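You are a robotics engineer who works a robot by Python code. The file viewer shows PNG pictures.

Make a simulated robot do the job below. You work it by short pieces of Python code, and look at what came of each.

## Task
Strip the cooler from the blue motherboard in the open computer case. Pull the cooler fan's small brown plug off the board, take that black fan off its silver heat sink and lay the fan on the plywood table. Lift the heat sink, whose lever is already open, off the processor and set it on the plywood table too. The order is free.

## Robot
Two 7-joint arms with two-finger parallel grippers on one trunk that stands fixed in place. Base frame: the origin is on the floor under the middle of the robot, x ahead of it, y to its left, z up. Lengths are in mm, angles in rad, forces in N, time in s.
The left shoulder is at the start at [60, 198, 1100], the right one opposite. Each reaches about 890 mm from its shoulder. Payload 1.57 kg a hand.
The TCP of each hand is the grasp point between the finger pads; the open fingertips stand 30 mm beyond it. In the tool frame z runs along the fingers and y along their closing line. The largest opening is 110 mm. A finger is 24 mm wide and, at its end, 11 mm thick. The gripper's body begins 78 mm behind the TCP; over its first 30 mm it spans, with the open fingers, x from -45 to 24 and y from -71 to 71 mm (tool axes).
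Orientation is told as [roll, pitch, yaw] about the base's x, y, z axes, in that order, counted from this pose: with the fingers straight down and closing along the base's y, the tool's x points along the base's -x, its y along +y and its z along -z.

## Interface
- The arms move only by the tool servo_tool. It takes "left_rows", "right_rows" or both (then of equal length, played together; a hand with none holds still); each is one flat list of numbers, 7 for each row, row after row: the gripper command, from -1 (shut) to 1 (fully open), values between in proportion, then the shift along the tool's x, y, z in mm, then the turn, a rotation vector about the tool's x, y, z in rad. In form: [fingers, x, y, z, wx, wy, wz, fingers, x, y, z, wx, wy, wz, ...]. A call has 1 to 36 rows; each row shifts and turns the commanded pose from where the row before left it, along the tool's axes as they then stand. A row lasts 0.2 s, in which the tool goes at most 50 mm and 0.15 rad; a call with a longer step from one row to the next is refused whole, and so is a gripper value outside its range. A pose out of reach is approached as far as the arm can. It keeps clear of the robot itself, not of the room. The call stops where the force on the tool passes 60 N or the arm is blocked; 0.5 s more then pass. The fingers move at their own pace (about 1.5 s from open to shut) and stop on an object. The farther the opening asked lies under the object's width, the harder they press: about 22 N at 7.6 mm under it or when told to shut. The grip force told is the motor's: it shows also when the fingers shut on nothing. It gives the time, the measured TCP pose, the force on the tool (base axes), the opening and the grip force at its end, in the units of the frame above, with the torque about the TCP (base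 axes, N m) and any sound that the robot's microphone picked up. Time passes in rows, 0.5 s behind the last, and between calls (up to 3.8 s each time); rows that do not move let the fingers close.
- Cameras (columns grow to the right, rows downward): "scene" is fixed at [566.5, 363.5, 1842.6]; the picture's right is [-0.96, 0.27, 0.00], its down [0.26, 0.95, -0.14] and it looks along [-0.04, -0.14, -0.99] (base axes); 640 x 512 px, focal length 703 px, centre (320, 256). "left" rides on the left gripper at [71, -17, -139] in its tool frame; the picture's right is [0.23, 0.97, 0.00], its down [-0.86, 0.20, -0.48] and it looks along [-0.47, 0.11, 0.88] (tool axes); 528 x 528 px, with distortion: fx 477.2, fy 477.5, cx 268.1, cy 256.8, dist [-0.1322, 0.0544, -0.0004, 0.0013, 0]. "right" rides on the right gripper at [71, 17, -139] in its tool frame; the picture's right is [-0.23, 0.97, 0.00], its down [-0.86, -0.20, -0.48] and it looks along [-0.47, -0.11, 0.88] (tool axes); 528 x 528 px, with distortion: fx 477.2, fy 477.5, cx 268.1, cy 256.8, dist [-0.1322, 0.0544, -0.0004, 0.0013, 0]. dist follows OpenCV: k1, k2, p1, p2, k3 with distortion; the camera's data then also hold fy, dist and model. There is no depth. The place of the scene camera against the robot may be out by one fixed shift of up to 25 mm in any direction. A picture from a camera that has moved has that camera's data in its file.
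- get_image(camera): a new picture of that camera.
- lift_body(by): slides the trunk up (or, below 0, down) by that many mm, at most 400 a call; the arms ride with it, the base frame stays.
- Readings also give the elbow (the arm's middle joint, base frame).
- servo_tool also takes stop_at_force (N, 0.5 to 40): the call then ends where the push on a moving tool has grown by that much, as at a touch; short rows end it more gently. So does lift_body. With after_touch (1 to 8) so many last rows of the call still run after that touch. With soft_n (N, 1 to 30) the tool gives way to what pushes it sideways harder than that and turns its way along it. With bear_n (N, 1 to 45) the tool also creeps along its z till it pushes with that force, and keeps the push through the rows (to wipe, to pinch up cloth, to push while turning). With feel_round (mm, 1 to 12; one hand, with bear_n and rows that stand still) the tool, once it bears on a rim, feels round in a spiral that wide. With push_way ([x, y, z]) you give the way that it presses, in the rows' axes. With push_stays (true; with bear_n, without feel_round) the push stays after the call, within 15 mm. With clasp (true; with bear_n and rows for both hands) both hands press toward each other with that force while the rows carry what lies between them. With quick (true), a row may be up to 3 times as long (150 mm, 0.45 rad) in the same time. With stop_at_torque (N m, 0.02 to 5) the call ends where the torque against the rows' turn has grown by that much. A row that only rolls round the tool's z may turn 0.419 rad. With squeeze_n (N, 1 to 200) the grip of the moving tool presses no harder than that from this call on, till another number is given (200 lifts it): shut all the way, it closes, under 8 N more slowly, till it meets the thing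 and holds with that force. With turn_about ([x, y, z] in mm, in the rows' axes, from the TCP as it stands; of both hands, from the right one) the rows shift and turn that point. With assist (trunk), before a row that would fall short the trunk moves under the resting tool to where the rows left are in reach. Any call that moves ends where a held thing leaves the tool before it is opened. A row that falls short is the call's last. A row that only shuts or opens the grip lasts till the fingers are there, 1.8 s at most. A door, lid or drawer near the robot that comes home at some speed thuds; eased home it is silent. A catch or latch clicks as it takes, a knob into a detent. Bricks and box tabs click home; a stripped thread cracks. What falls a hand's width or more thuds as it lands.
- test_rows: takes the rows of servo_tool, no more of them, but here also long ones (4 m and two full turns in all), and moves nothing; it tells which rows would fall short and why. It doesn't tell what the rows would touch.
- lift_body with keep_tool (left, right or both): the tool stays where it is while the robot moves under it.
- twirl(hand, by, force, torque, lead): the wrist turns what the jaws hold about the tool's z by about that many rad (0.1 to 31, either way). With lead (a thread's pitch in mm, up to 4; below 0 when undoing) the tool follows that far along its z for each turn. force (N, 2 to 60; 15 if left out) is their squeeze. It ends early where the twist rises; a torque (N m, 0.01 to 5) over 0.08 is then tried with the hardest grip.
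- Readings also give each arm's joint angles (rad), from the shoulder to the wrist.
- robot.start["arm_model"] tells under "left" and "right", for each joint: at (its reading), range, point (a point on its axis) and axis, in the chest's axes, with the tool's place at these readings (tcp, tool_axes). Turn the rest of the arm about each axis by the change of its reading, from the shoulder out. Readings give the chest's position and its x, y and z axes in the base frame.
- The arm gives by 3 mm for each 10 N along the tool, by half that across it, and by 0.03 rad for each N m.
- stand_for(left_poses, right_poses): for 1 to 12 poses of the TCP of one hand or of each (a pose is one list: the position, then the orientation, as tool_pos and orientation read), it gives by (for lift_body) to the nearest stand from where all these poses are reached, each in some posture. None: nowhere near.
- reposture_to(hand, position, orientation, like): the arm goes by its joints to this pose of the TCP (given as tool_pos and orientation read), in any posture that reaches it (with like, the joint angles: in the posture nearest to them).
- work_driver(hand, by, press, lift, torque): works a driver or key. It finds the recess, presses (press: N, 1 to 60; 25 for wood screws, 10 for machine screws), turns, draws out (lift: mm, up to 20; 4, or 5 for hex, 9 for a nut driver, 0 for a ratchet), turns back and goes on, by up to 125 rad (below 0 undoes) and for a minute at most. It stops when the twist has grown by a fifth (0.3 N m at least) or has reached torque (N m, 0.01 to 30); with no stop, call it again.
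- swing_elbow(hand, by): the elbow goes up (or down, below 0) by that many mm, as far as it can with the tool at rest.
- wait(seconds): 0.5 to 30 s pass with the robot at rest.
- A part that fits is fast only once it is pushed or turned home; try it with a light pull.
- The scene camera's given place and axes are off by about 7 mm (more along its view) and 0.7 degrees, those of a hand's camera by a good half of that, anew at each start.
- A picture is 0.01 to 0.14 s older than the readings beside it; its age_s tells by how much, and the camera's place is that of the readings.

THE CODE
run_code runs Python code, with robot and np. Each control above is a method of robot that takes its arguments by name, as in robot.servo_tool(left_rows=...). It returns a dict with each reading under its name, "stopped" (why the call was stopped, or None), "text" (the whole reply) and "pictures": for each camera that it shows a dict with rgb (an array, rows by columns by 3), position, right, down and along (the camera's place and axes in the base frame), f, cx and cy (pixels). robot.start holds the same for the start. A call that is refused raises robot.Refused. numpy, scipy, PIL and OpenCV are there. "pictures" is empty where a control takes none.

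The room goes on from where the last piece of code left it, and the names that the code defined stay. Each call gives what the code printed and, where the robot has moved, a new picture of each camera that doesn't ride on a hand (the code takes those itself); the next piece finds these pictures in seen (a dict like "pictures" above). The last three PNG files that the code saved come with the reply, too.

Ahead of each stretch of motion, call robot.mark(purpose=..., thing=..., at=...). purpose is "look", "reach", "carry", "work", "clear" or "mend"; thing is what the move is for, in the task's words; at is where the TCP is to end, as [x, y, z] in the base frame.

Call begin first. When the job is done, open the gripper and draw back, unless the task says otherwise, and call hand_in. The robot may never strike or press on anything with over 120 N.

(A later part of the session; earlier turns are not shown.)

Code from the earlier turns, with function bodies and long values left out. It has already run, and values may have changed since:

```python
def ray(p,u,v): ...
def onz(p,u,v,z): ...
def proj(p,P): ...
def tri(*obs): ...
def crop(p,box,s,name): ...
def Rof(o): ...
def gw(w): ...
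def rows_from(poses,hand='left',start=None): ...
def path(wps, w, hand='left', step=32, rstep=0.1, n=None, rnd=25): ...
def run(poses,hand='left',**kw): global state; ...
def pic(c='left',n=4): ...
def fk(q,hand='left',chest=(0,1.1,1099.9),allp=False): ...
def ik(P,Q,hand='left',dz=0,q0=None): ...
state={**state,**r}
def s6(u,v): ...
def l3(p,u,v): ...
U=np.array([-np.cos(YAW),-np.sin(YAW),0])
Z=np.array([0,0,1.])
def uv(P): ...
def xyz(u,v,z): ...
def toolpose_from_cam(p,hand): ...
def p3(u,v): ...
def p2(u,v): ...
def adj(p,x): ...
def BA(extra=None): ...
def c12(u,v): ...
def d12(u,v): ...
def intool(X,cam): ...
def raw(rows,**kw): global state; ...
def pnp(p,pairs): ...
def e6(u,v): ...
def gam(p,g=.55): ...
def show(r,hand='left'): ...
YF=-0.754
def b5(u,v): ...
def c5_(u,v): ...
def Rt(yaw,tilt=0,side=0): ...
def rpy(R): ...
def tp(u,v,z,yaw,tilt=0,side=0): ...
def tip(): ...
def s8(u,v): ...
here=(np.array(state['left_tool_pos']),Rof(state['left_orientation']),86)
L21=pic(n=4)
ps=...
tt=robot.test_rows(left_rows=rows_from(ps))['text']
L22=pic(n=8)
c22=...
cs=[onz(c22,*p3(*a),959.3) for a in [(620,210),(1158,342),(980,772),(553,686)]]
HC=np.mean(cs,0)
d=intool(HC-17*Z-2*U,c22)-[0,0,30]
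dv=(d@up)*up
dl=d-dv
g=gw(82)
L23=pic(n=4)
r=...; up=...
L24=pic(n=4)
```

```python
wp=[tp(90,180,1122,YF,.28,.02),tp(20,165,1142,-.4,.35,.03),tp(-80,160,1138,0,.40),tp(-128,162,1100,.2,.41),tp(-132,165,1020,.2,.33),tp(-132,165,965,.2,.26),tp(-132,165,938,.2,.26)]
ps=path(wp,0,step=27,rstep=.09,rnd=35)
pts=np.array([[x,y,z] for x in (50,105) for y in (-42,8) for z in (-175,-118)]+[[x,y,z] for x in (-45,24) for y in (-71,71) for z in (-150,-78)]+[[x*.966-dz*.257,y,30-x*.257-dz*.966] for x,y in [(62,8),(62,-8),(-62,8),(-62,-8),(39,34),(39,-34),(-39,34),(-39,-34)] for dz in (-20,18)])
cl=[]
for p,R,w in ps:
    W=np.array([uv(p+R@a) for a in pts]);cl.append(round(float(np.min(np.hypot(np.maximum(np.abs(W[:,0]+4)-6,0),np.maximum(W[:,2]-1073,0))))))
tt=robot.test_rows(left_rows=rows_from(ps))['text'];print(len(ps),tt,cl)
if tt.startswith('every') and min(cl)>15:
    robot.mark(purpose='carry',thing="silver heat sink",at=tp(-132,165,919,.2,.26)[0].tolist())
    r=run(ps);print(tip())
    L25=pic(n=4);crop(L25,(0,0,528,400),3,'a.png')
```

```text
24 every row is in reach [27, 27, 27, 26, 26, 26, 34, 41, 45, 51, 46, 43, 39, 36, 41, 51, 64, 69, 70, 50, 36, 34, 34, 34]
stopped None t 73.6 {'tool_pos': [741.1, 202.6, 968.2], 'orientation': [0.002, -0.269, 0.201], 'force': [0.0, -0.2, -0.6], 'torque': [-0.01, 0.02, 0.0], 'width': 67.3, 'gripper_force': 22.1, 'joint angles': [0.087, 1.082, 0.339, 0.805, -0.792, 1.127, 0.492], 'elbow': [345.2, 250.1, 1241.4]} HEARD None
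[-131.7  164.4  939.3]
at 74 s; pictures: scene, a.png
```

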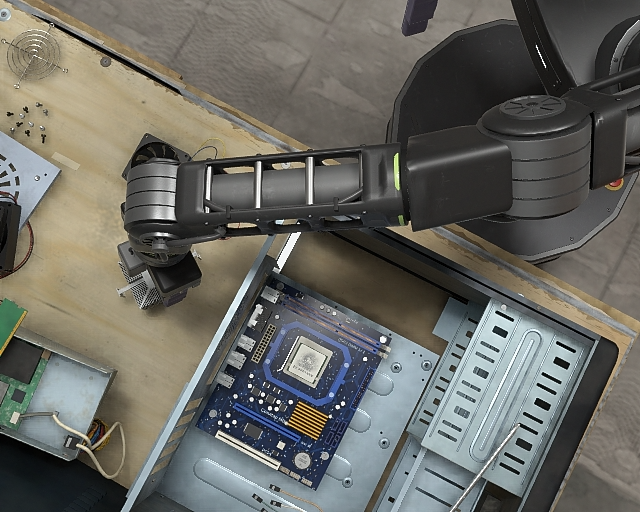

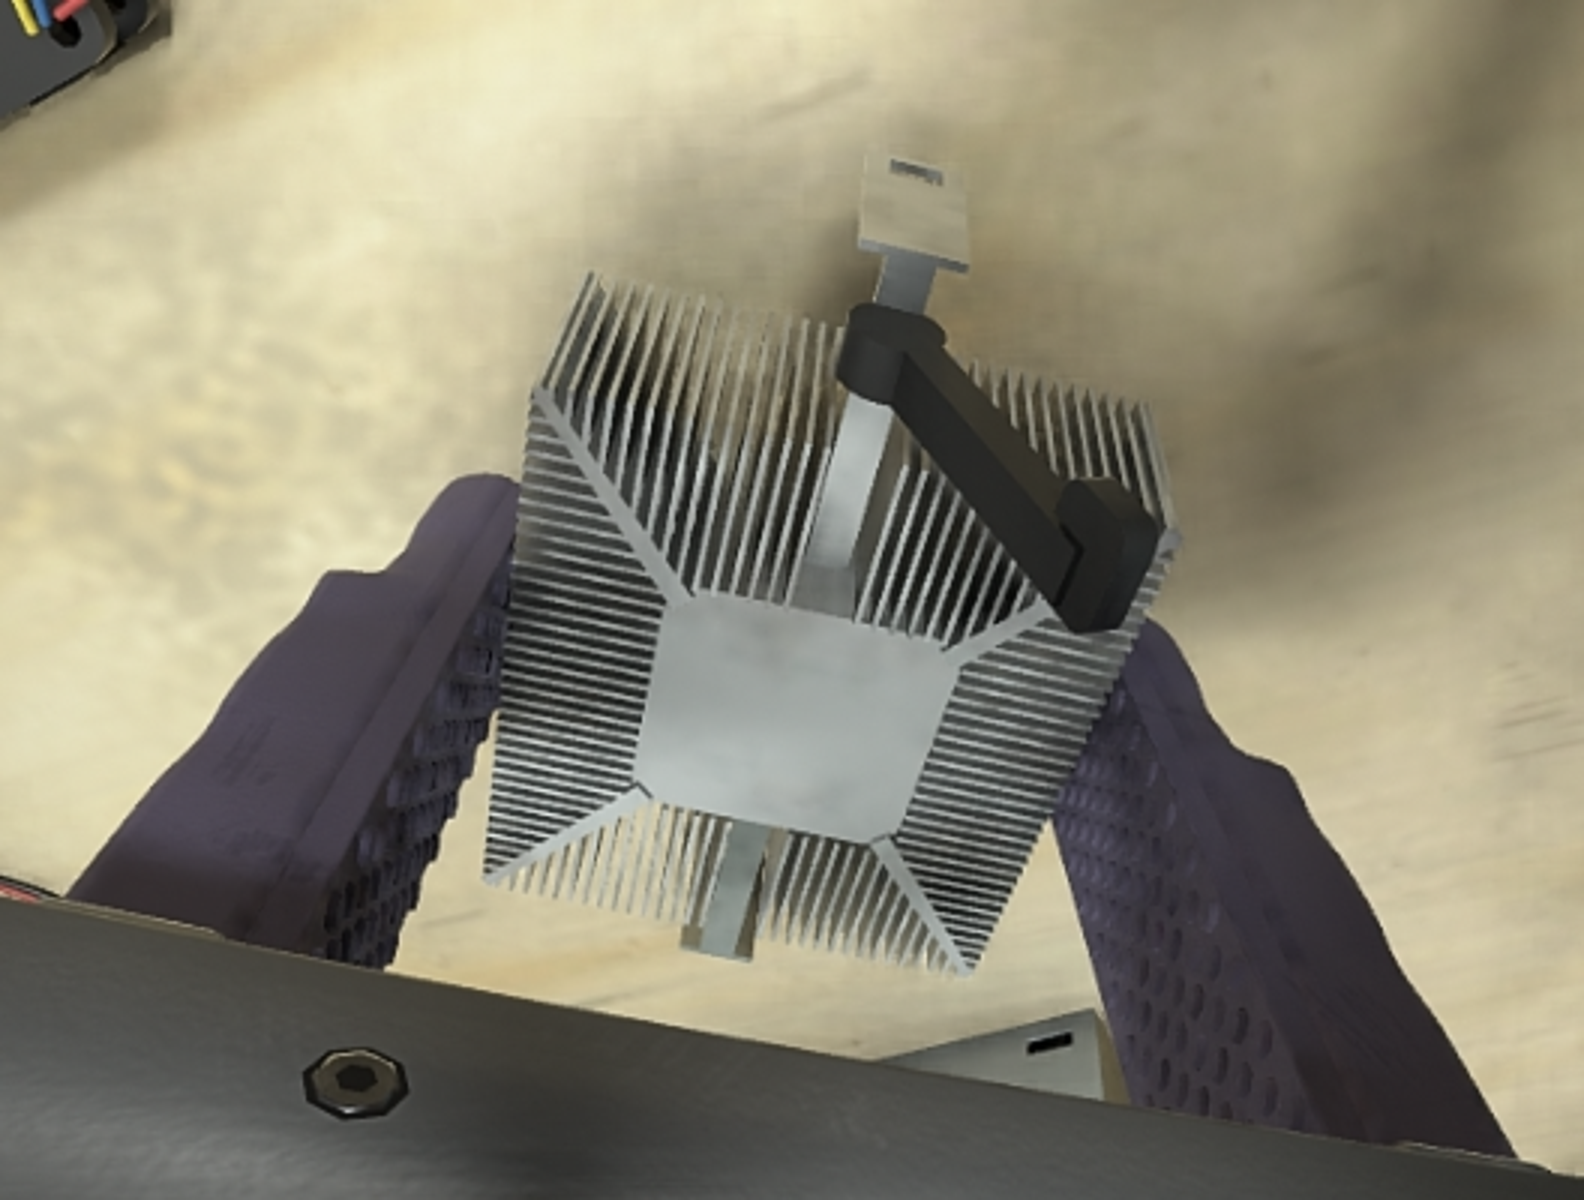

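```python
up=Rof(state['left_orientation']).T@Z
r=raw([[-1,*(-up*d),0,0.003 if i<3 else 0,0] for i,d in enumerate((4,4,4,3,2,2,2,2,2,2,2,2,2,2))],stop_at_force=5);print(tip())
L26=pic(n=4);crop(L26,(0,0,528,400),2,'a.png')
```

```text
stopped stopped in row 8 (left hand): the force on the tool changed by as much as was asked; the commanded pose now lies on the row's line, as far along as the tool got t 75.8 {'tool_pos': [743.8, 204.3, 945.6], 'orientation': [0.007, -0.257, 0.199], 'force': [-0.2, -0.7, -2.6], 'torque': [-0.02, -0.06, 0.05], 'width': 67.3, 'gripper_force': 21.8, 'joint angles': [0.091, 1.124, 0.326, 0.78, -0.792, 1.112, 0.485], 'elbow': [353.5, 249.0, 1233.6]} HEARD None
[-127.9  160.9  945.6]
[-132.2  167.2  916.6]
at 76 s; pictures: scene, a.png
```

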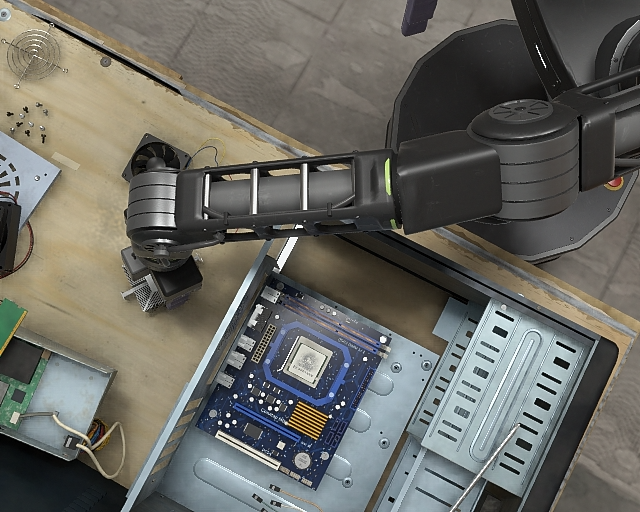

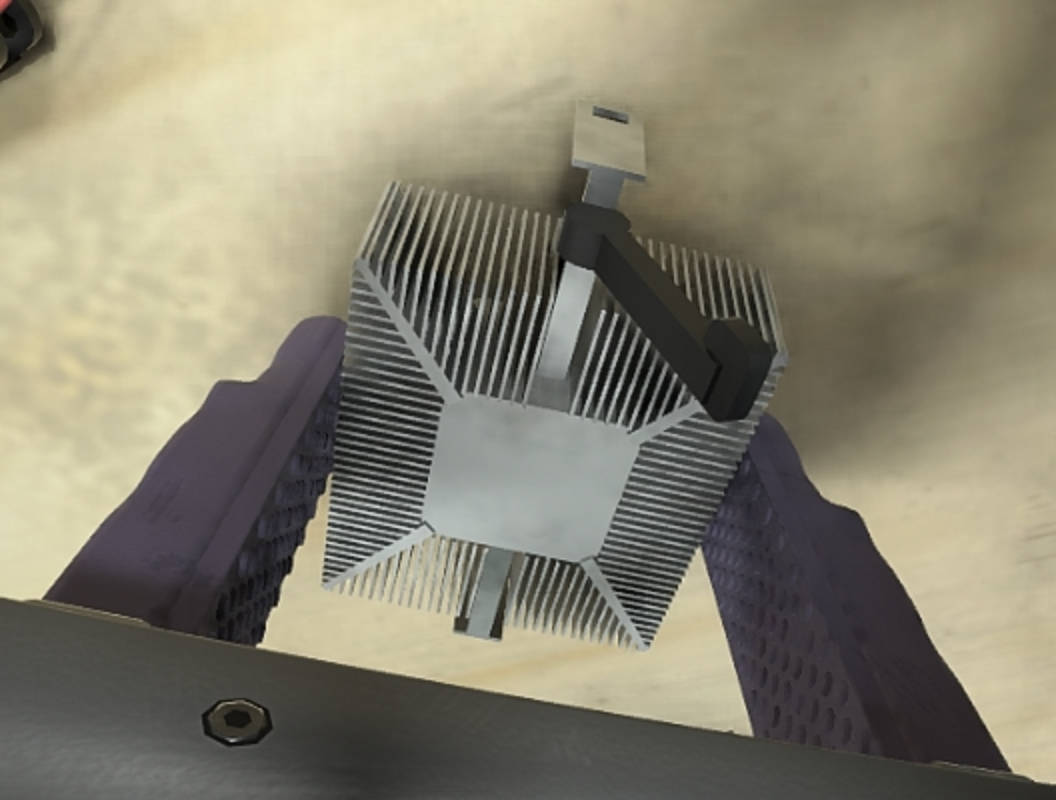

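```python
r=raw([[-1,*(-up*1.3),0,0,0]]+[[-1,0,0,0,0,0,0]]*2)
end=tp(-95,20,1125,.1,.3)
robot.mark(purpose='clear',thing="silver heat sink",at=end[0].tolist())
here=(np.array(state['left_tool_pos']),Rof(state['left_orientation']),90)
ps=[here]+path([tp(-132,166,985,.2,.28),tp(-130,155,1075,.2,.38),end],90,step=28,rnd=35)
cl=[]
for p,R,w in ps:
    W=np.array([uv(p+R@a) for a in pts[:16]]);cl.append(round(float(np.min(np.hypot(np.maximum(np.abs(W[:,0]+4)-6,0),np.maximum(W[:,2]-1073,0))))))
tt=robot.test_rows(left_rows=rows_from(ps))['text'];print(len(ps),tt,cl)
if tt.startswith('every') and min(cl)>15:
    r=run(ps);print(tip())
L27=pic(n=4);crop(L27,(0,0,528,400),2,'a.png')
S5=pic('scene',6);crop(S5,(0,0,640,512),2,'b.png')
```

```text
stopped None t 76.4 {'tool_pos': [743.3, 203.7, 945.4], 'orientation': [0.007, -0.257, 0.199], 'force': [0.5, -0.3, -0.5], 'mean force': [0.11, -0.13, -1.5], 'torque': [-0.01, -0.07, 0.02], 'width': 67.3, 'gripper_force': 22.2, 'joint angles': [0.093, 1.117, 0.325, 0.794, -0.794, 1.103, 0.49], 'elbow': [352.0, 249.9, 1231.6]} HEARD None
[-127.9  160.2  945.4]
14 every row is in reach [28, 32, 34, 34, 39, 56, 77, 97, 109, 118, 128, 138, 145, 148]
stopped None t 80.8 {'tool_pos': [613.3, 121.5, 1154.9], 'orientation': [-0.003, -0.298, 0.102], 'force': [0.2, -0.2, -0.4], 'torque': [0.02, 0.02, -0.01], 'width': 89.6, 'gripper_force': 0.1, 'joint angles': [-0.031, 0.513, 0.429, 1.354, -0.702, 1.244, 0.653], 'elbow': [240.1, 263.3, 1384.9]} HEARD None
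[ -93.9   18.2 1126.2]
at 81 s; pictures: scene, a.png, b.png
```

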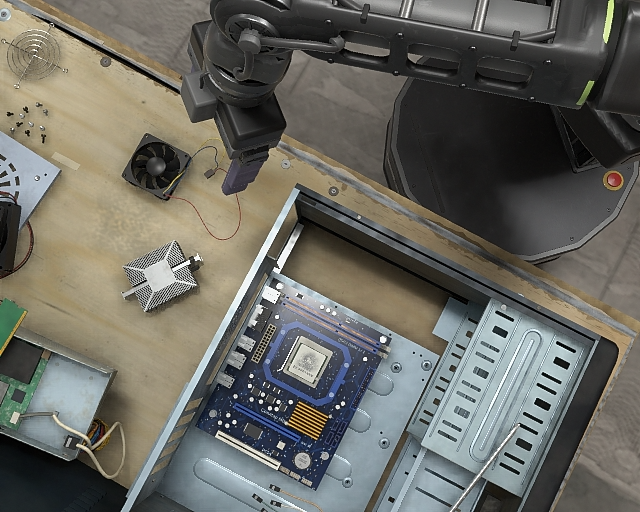

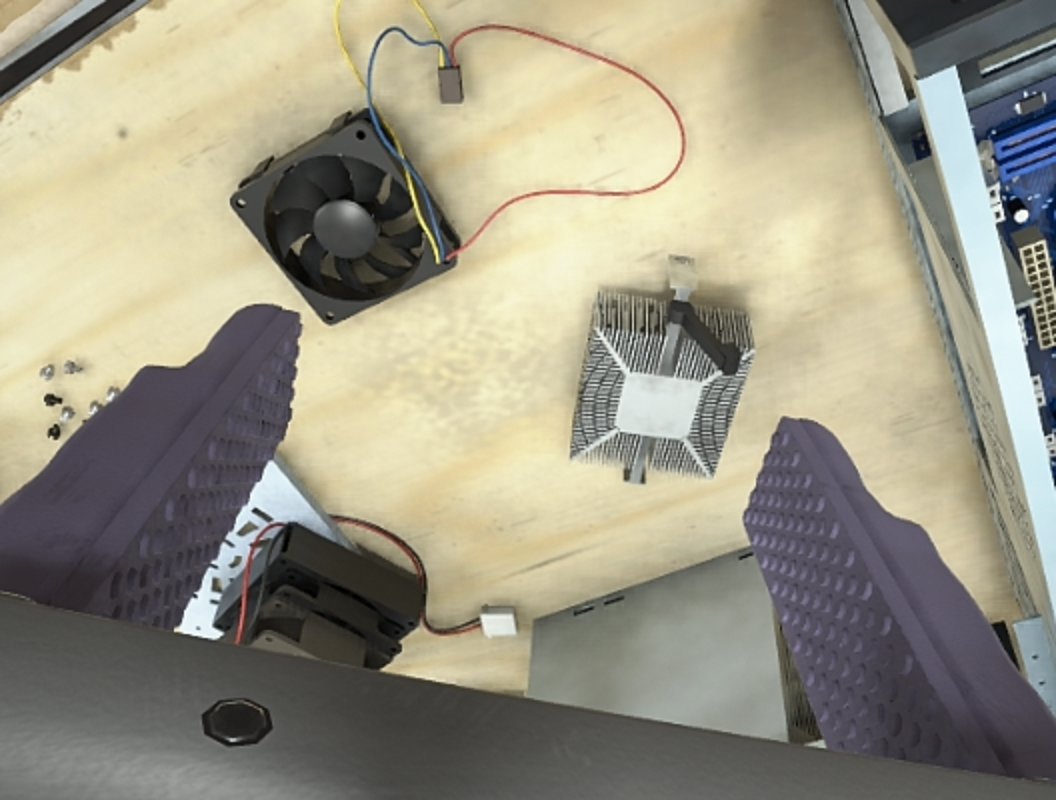

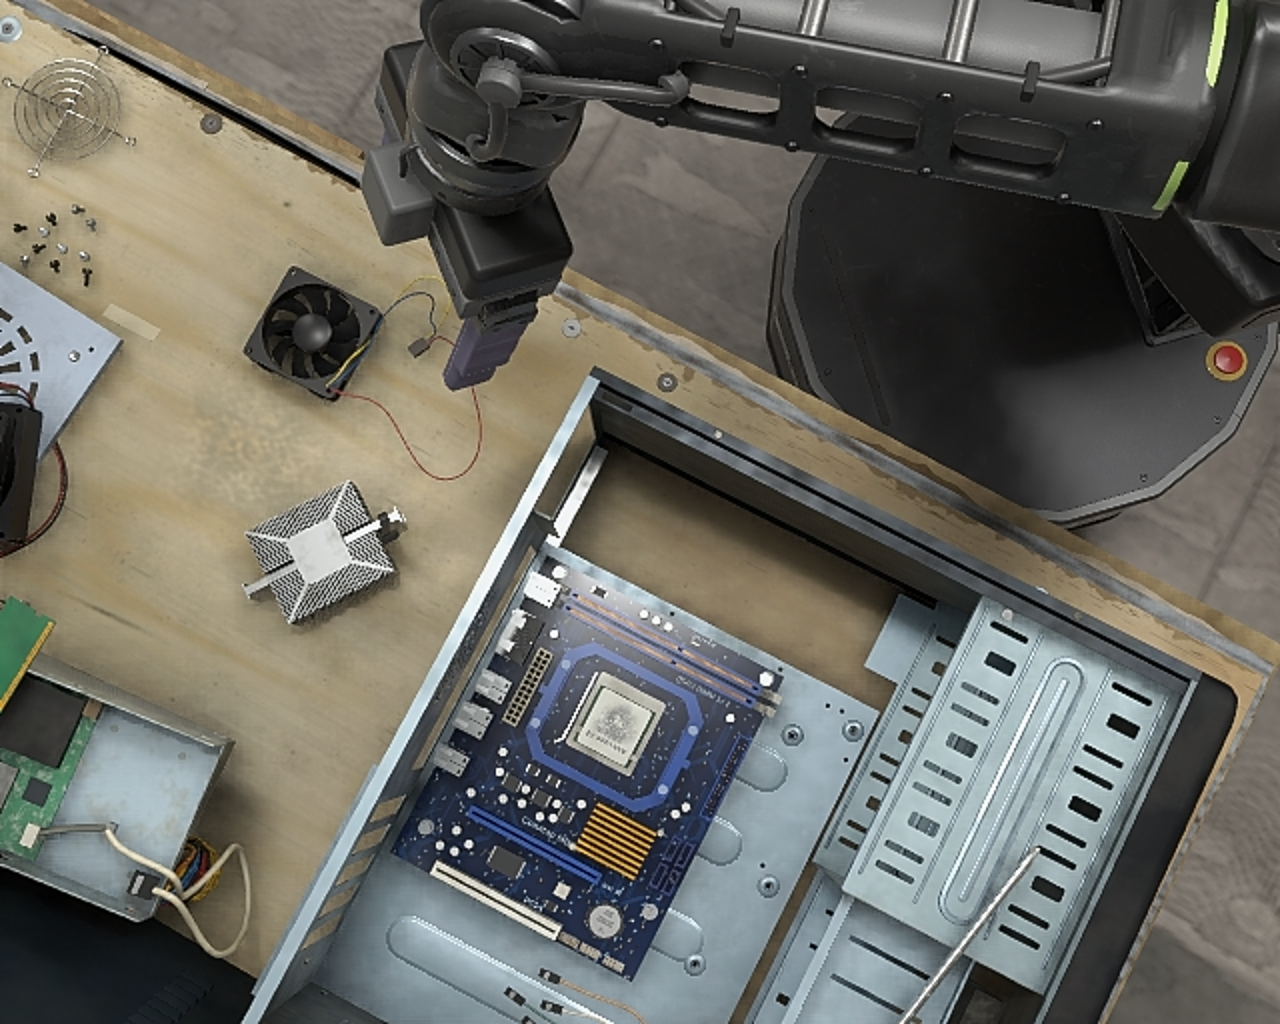

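Request:
hand_in()

```text
Handed in.
```

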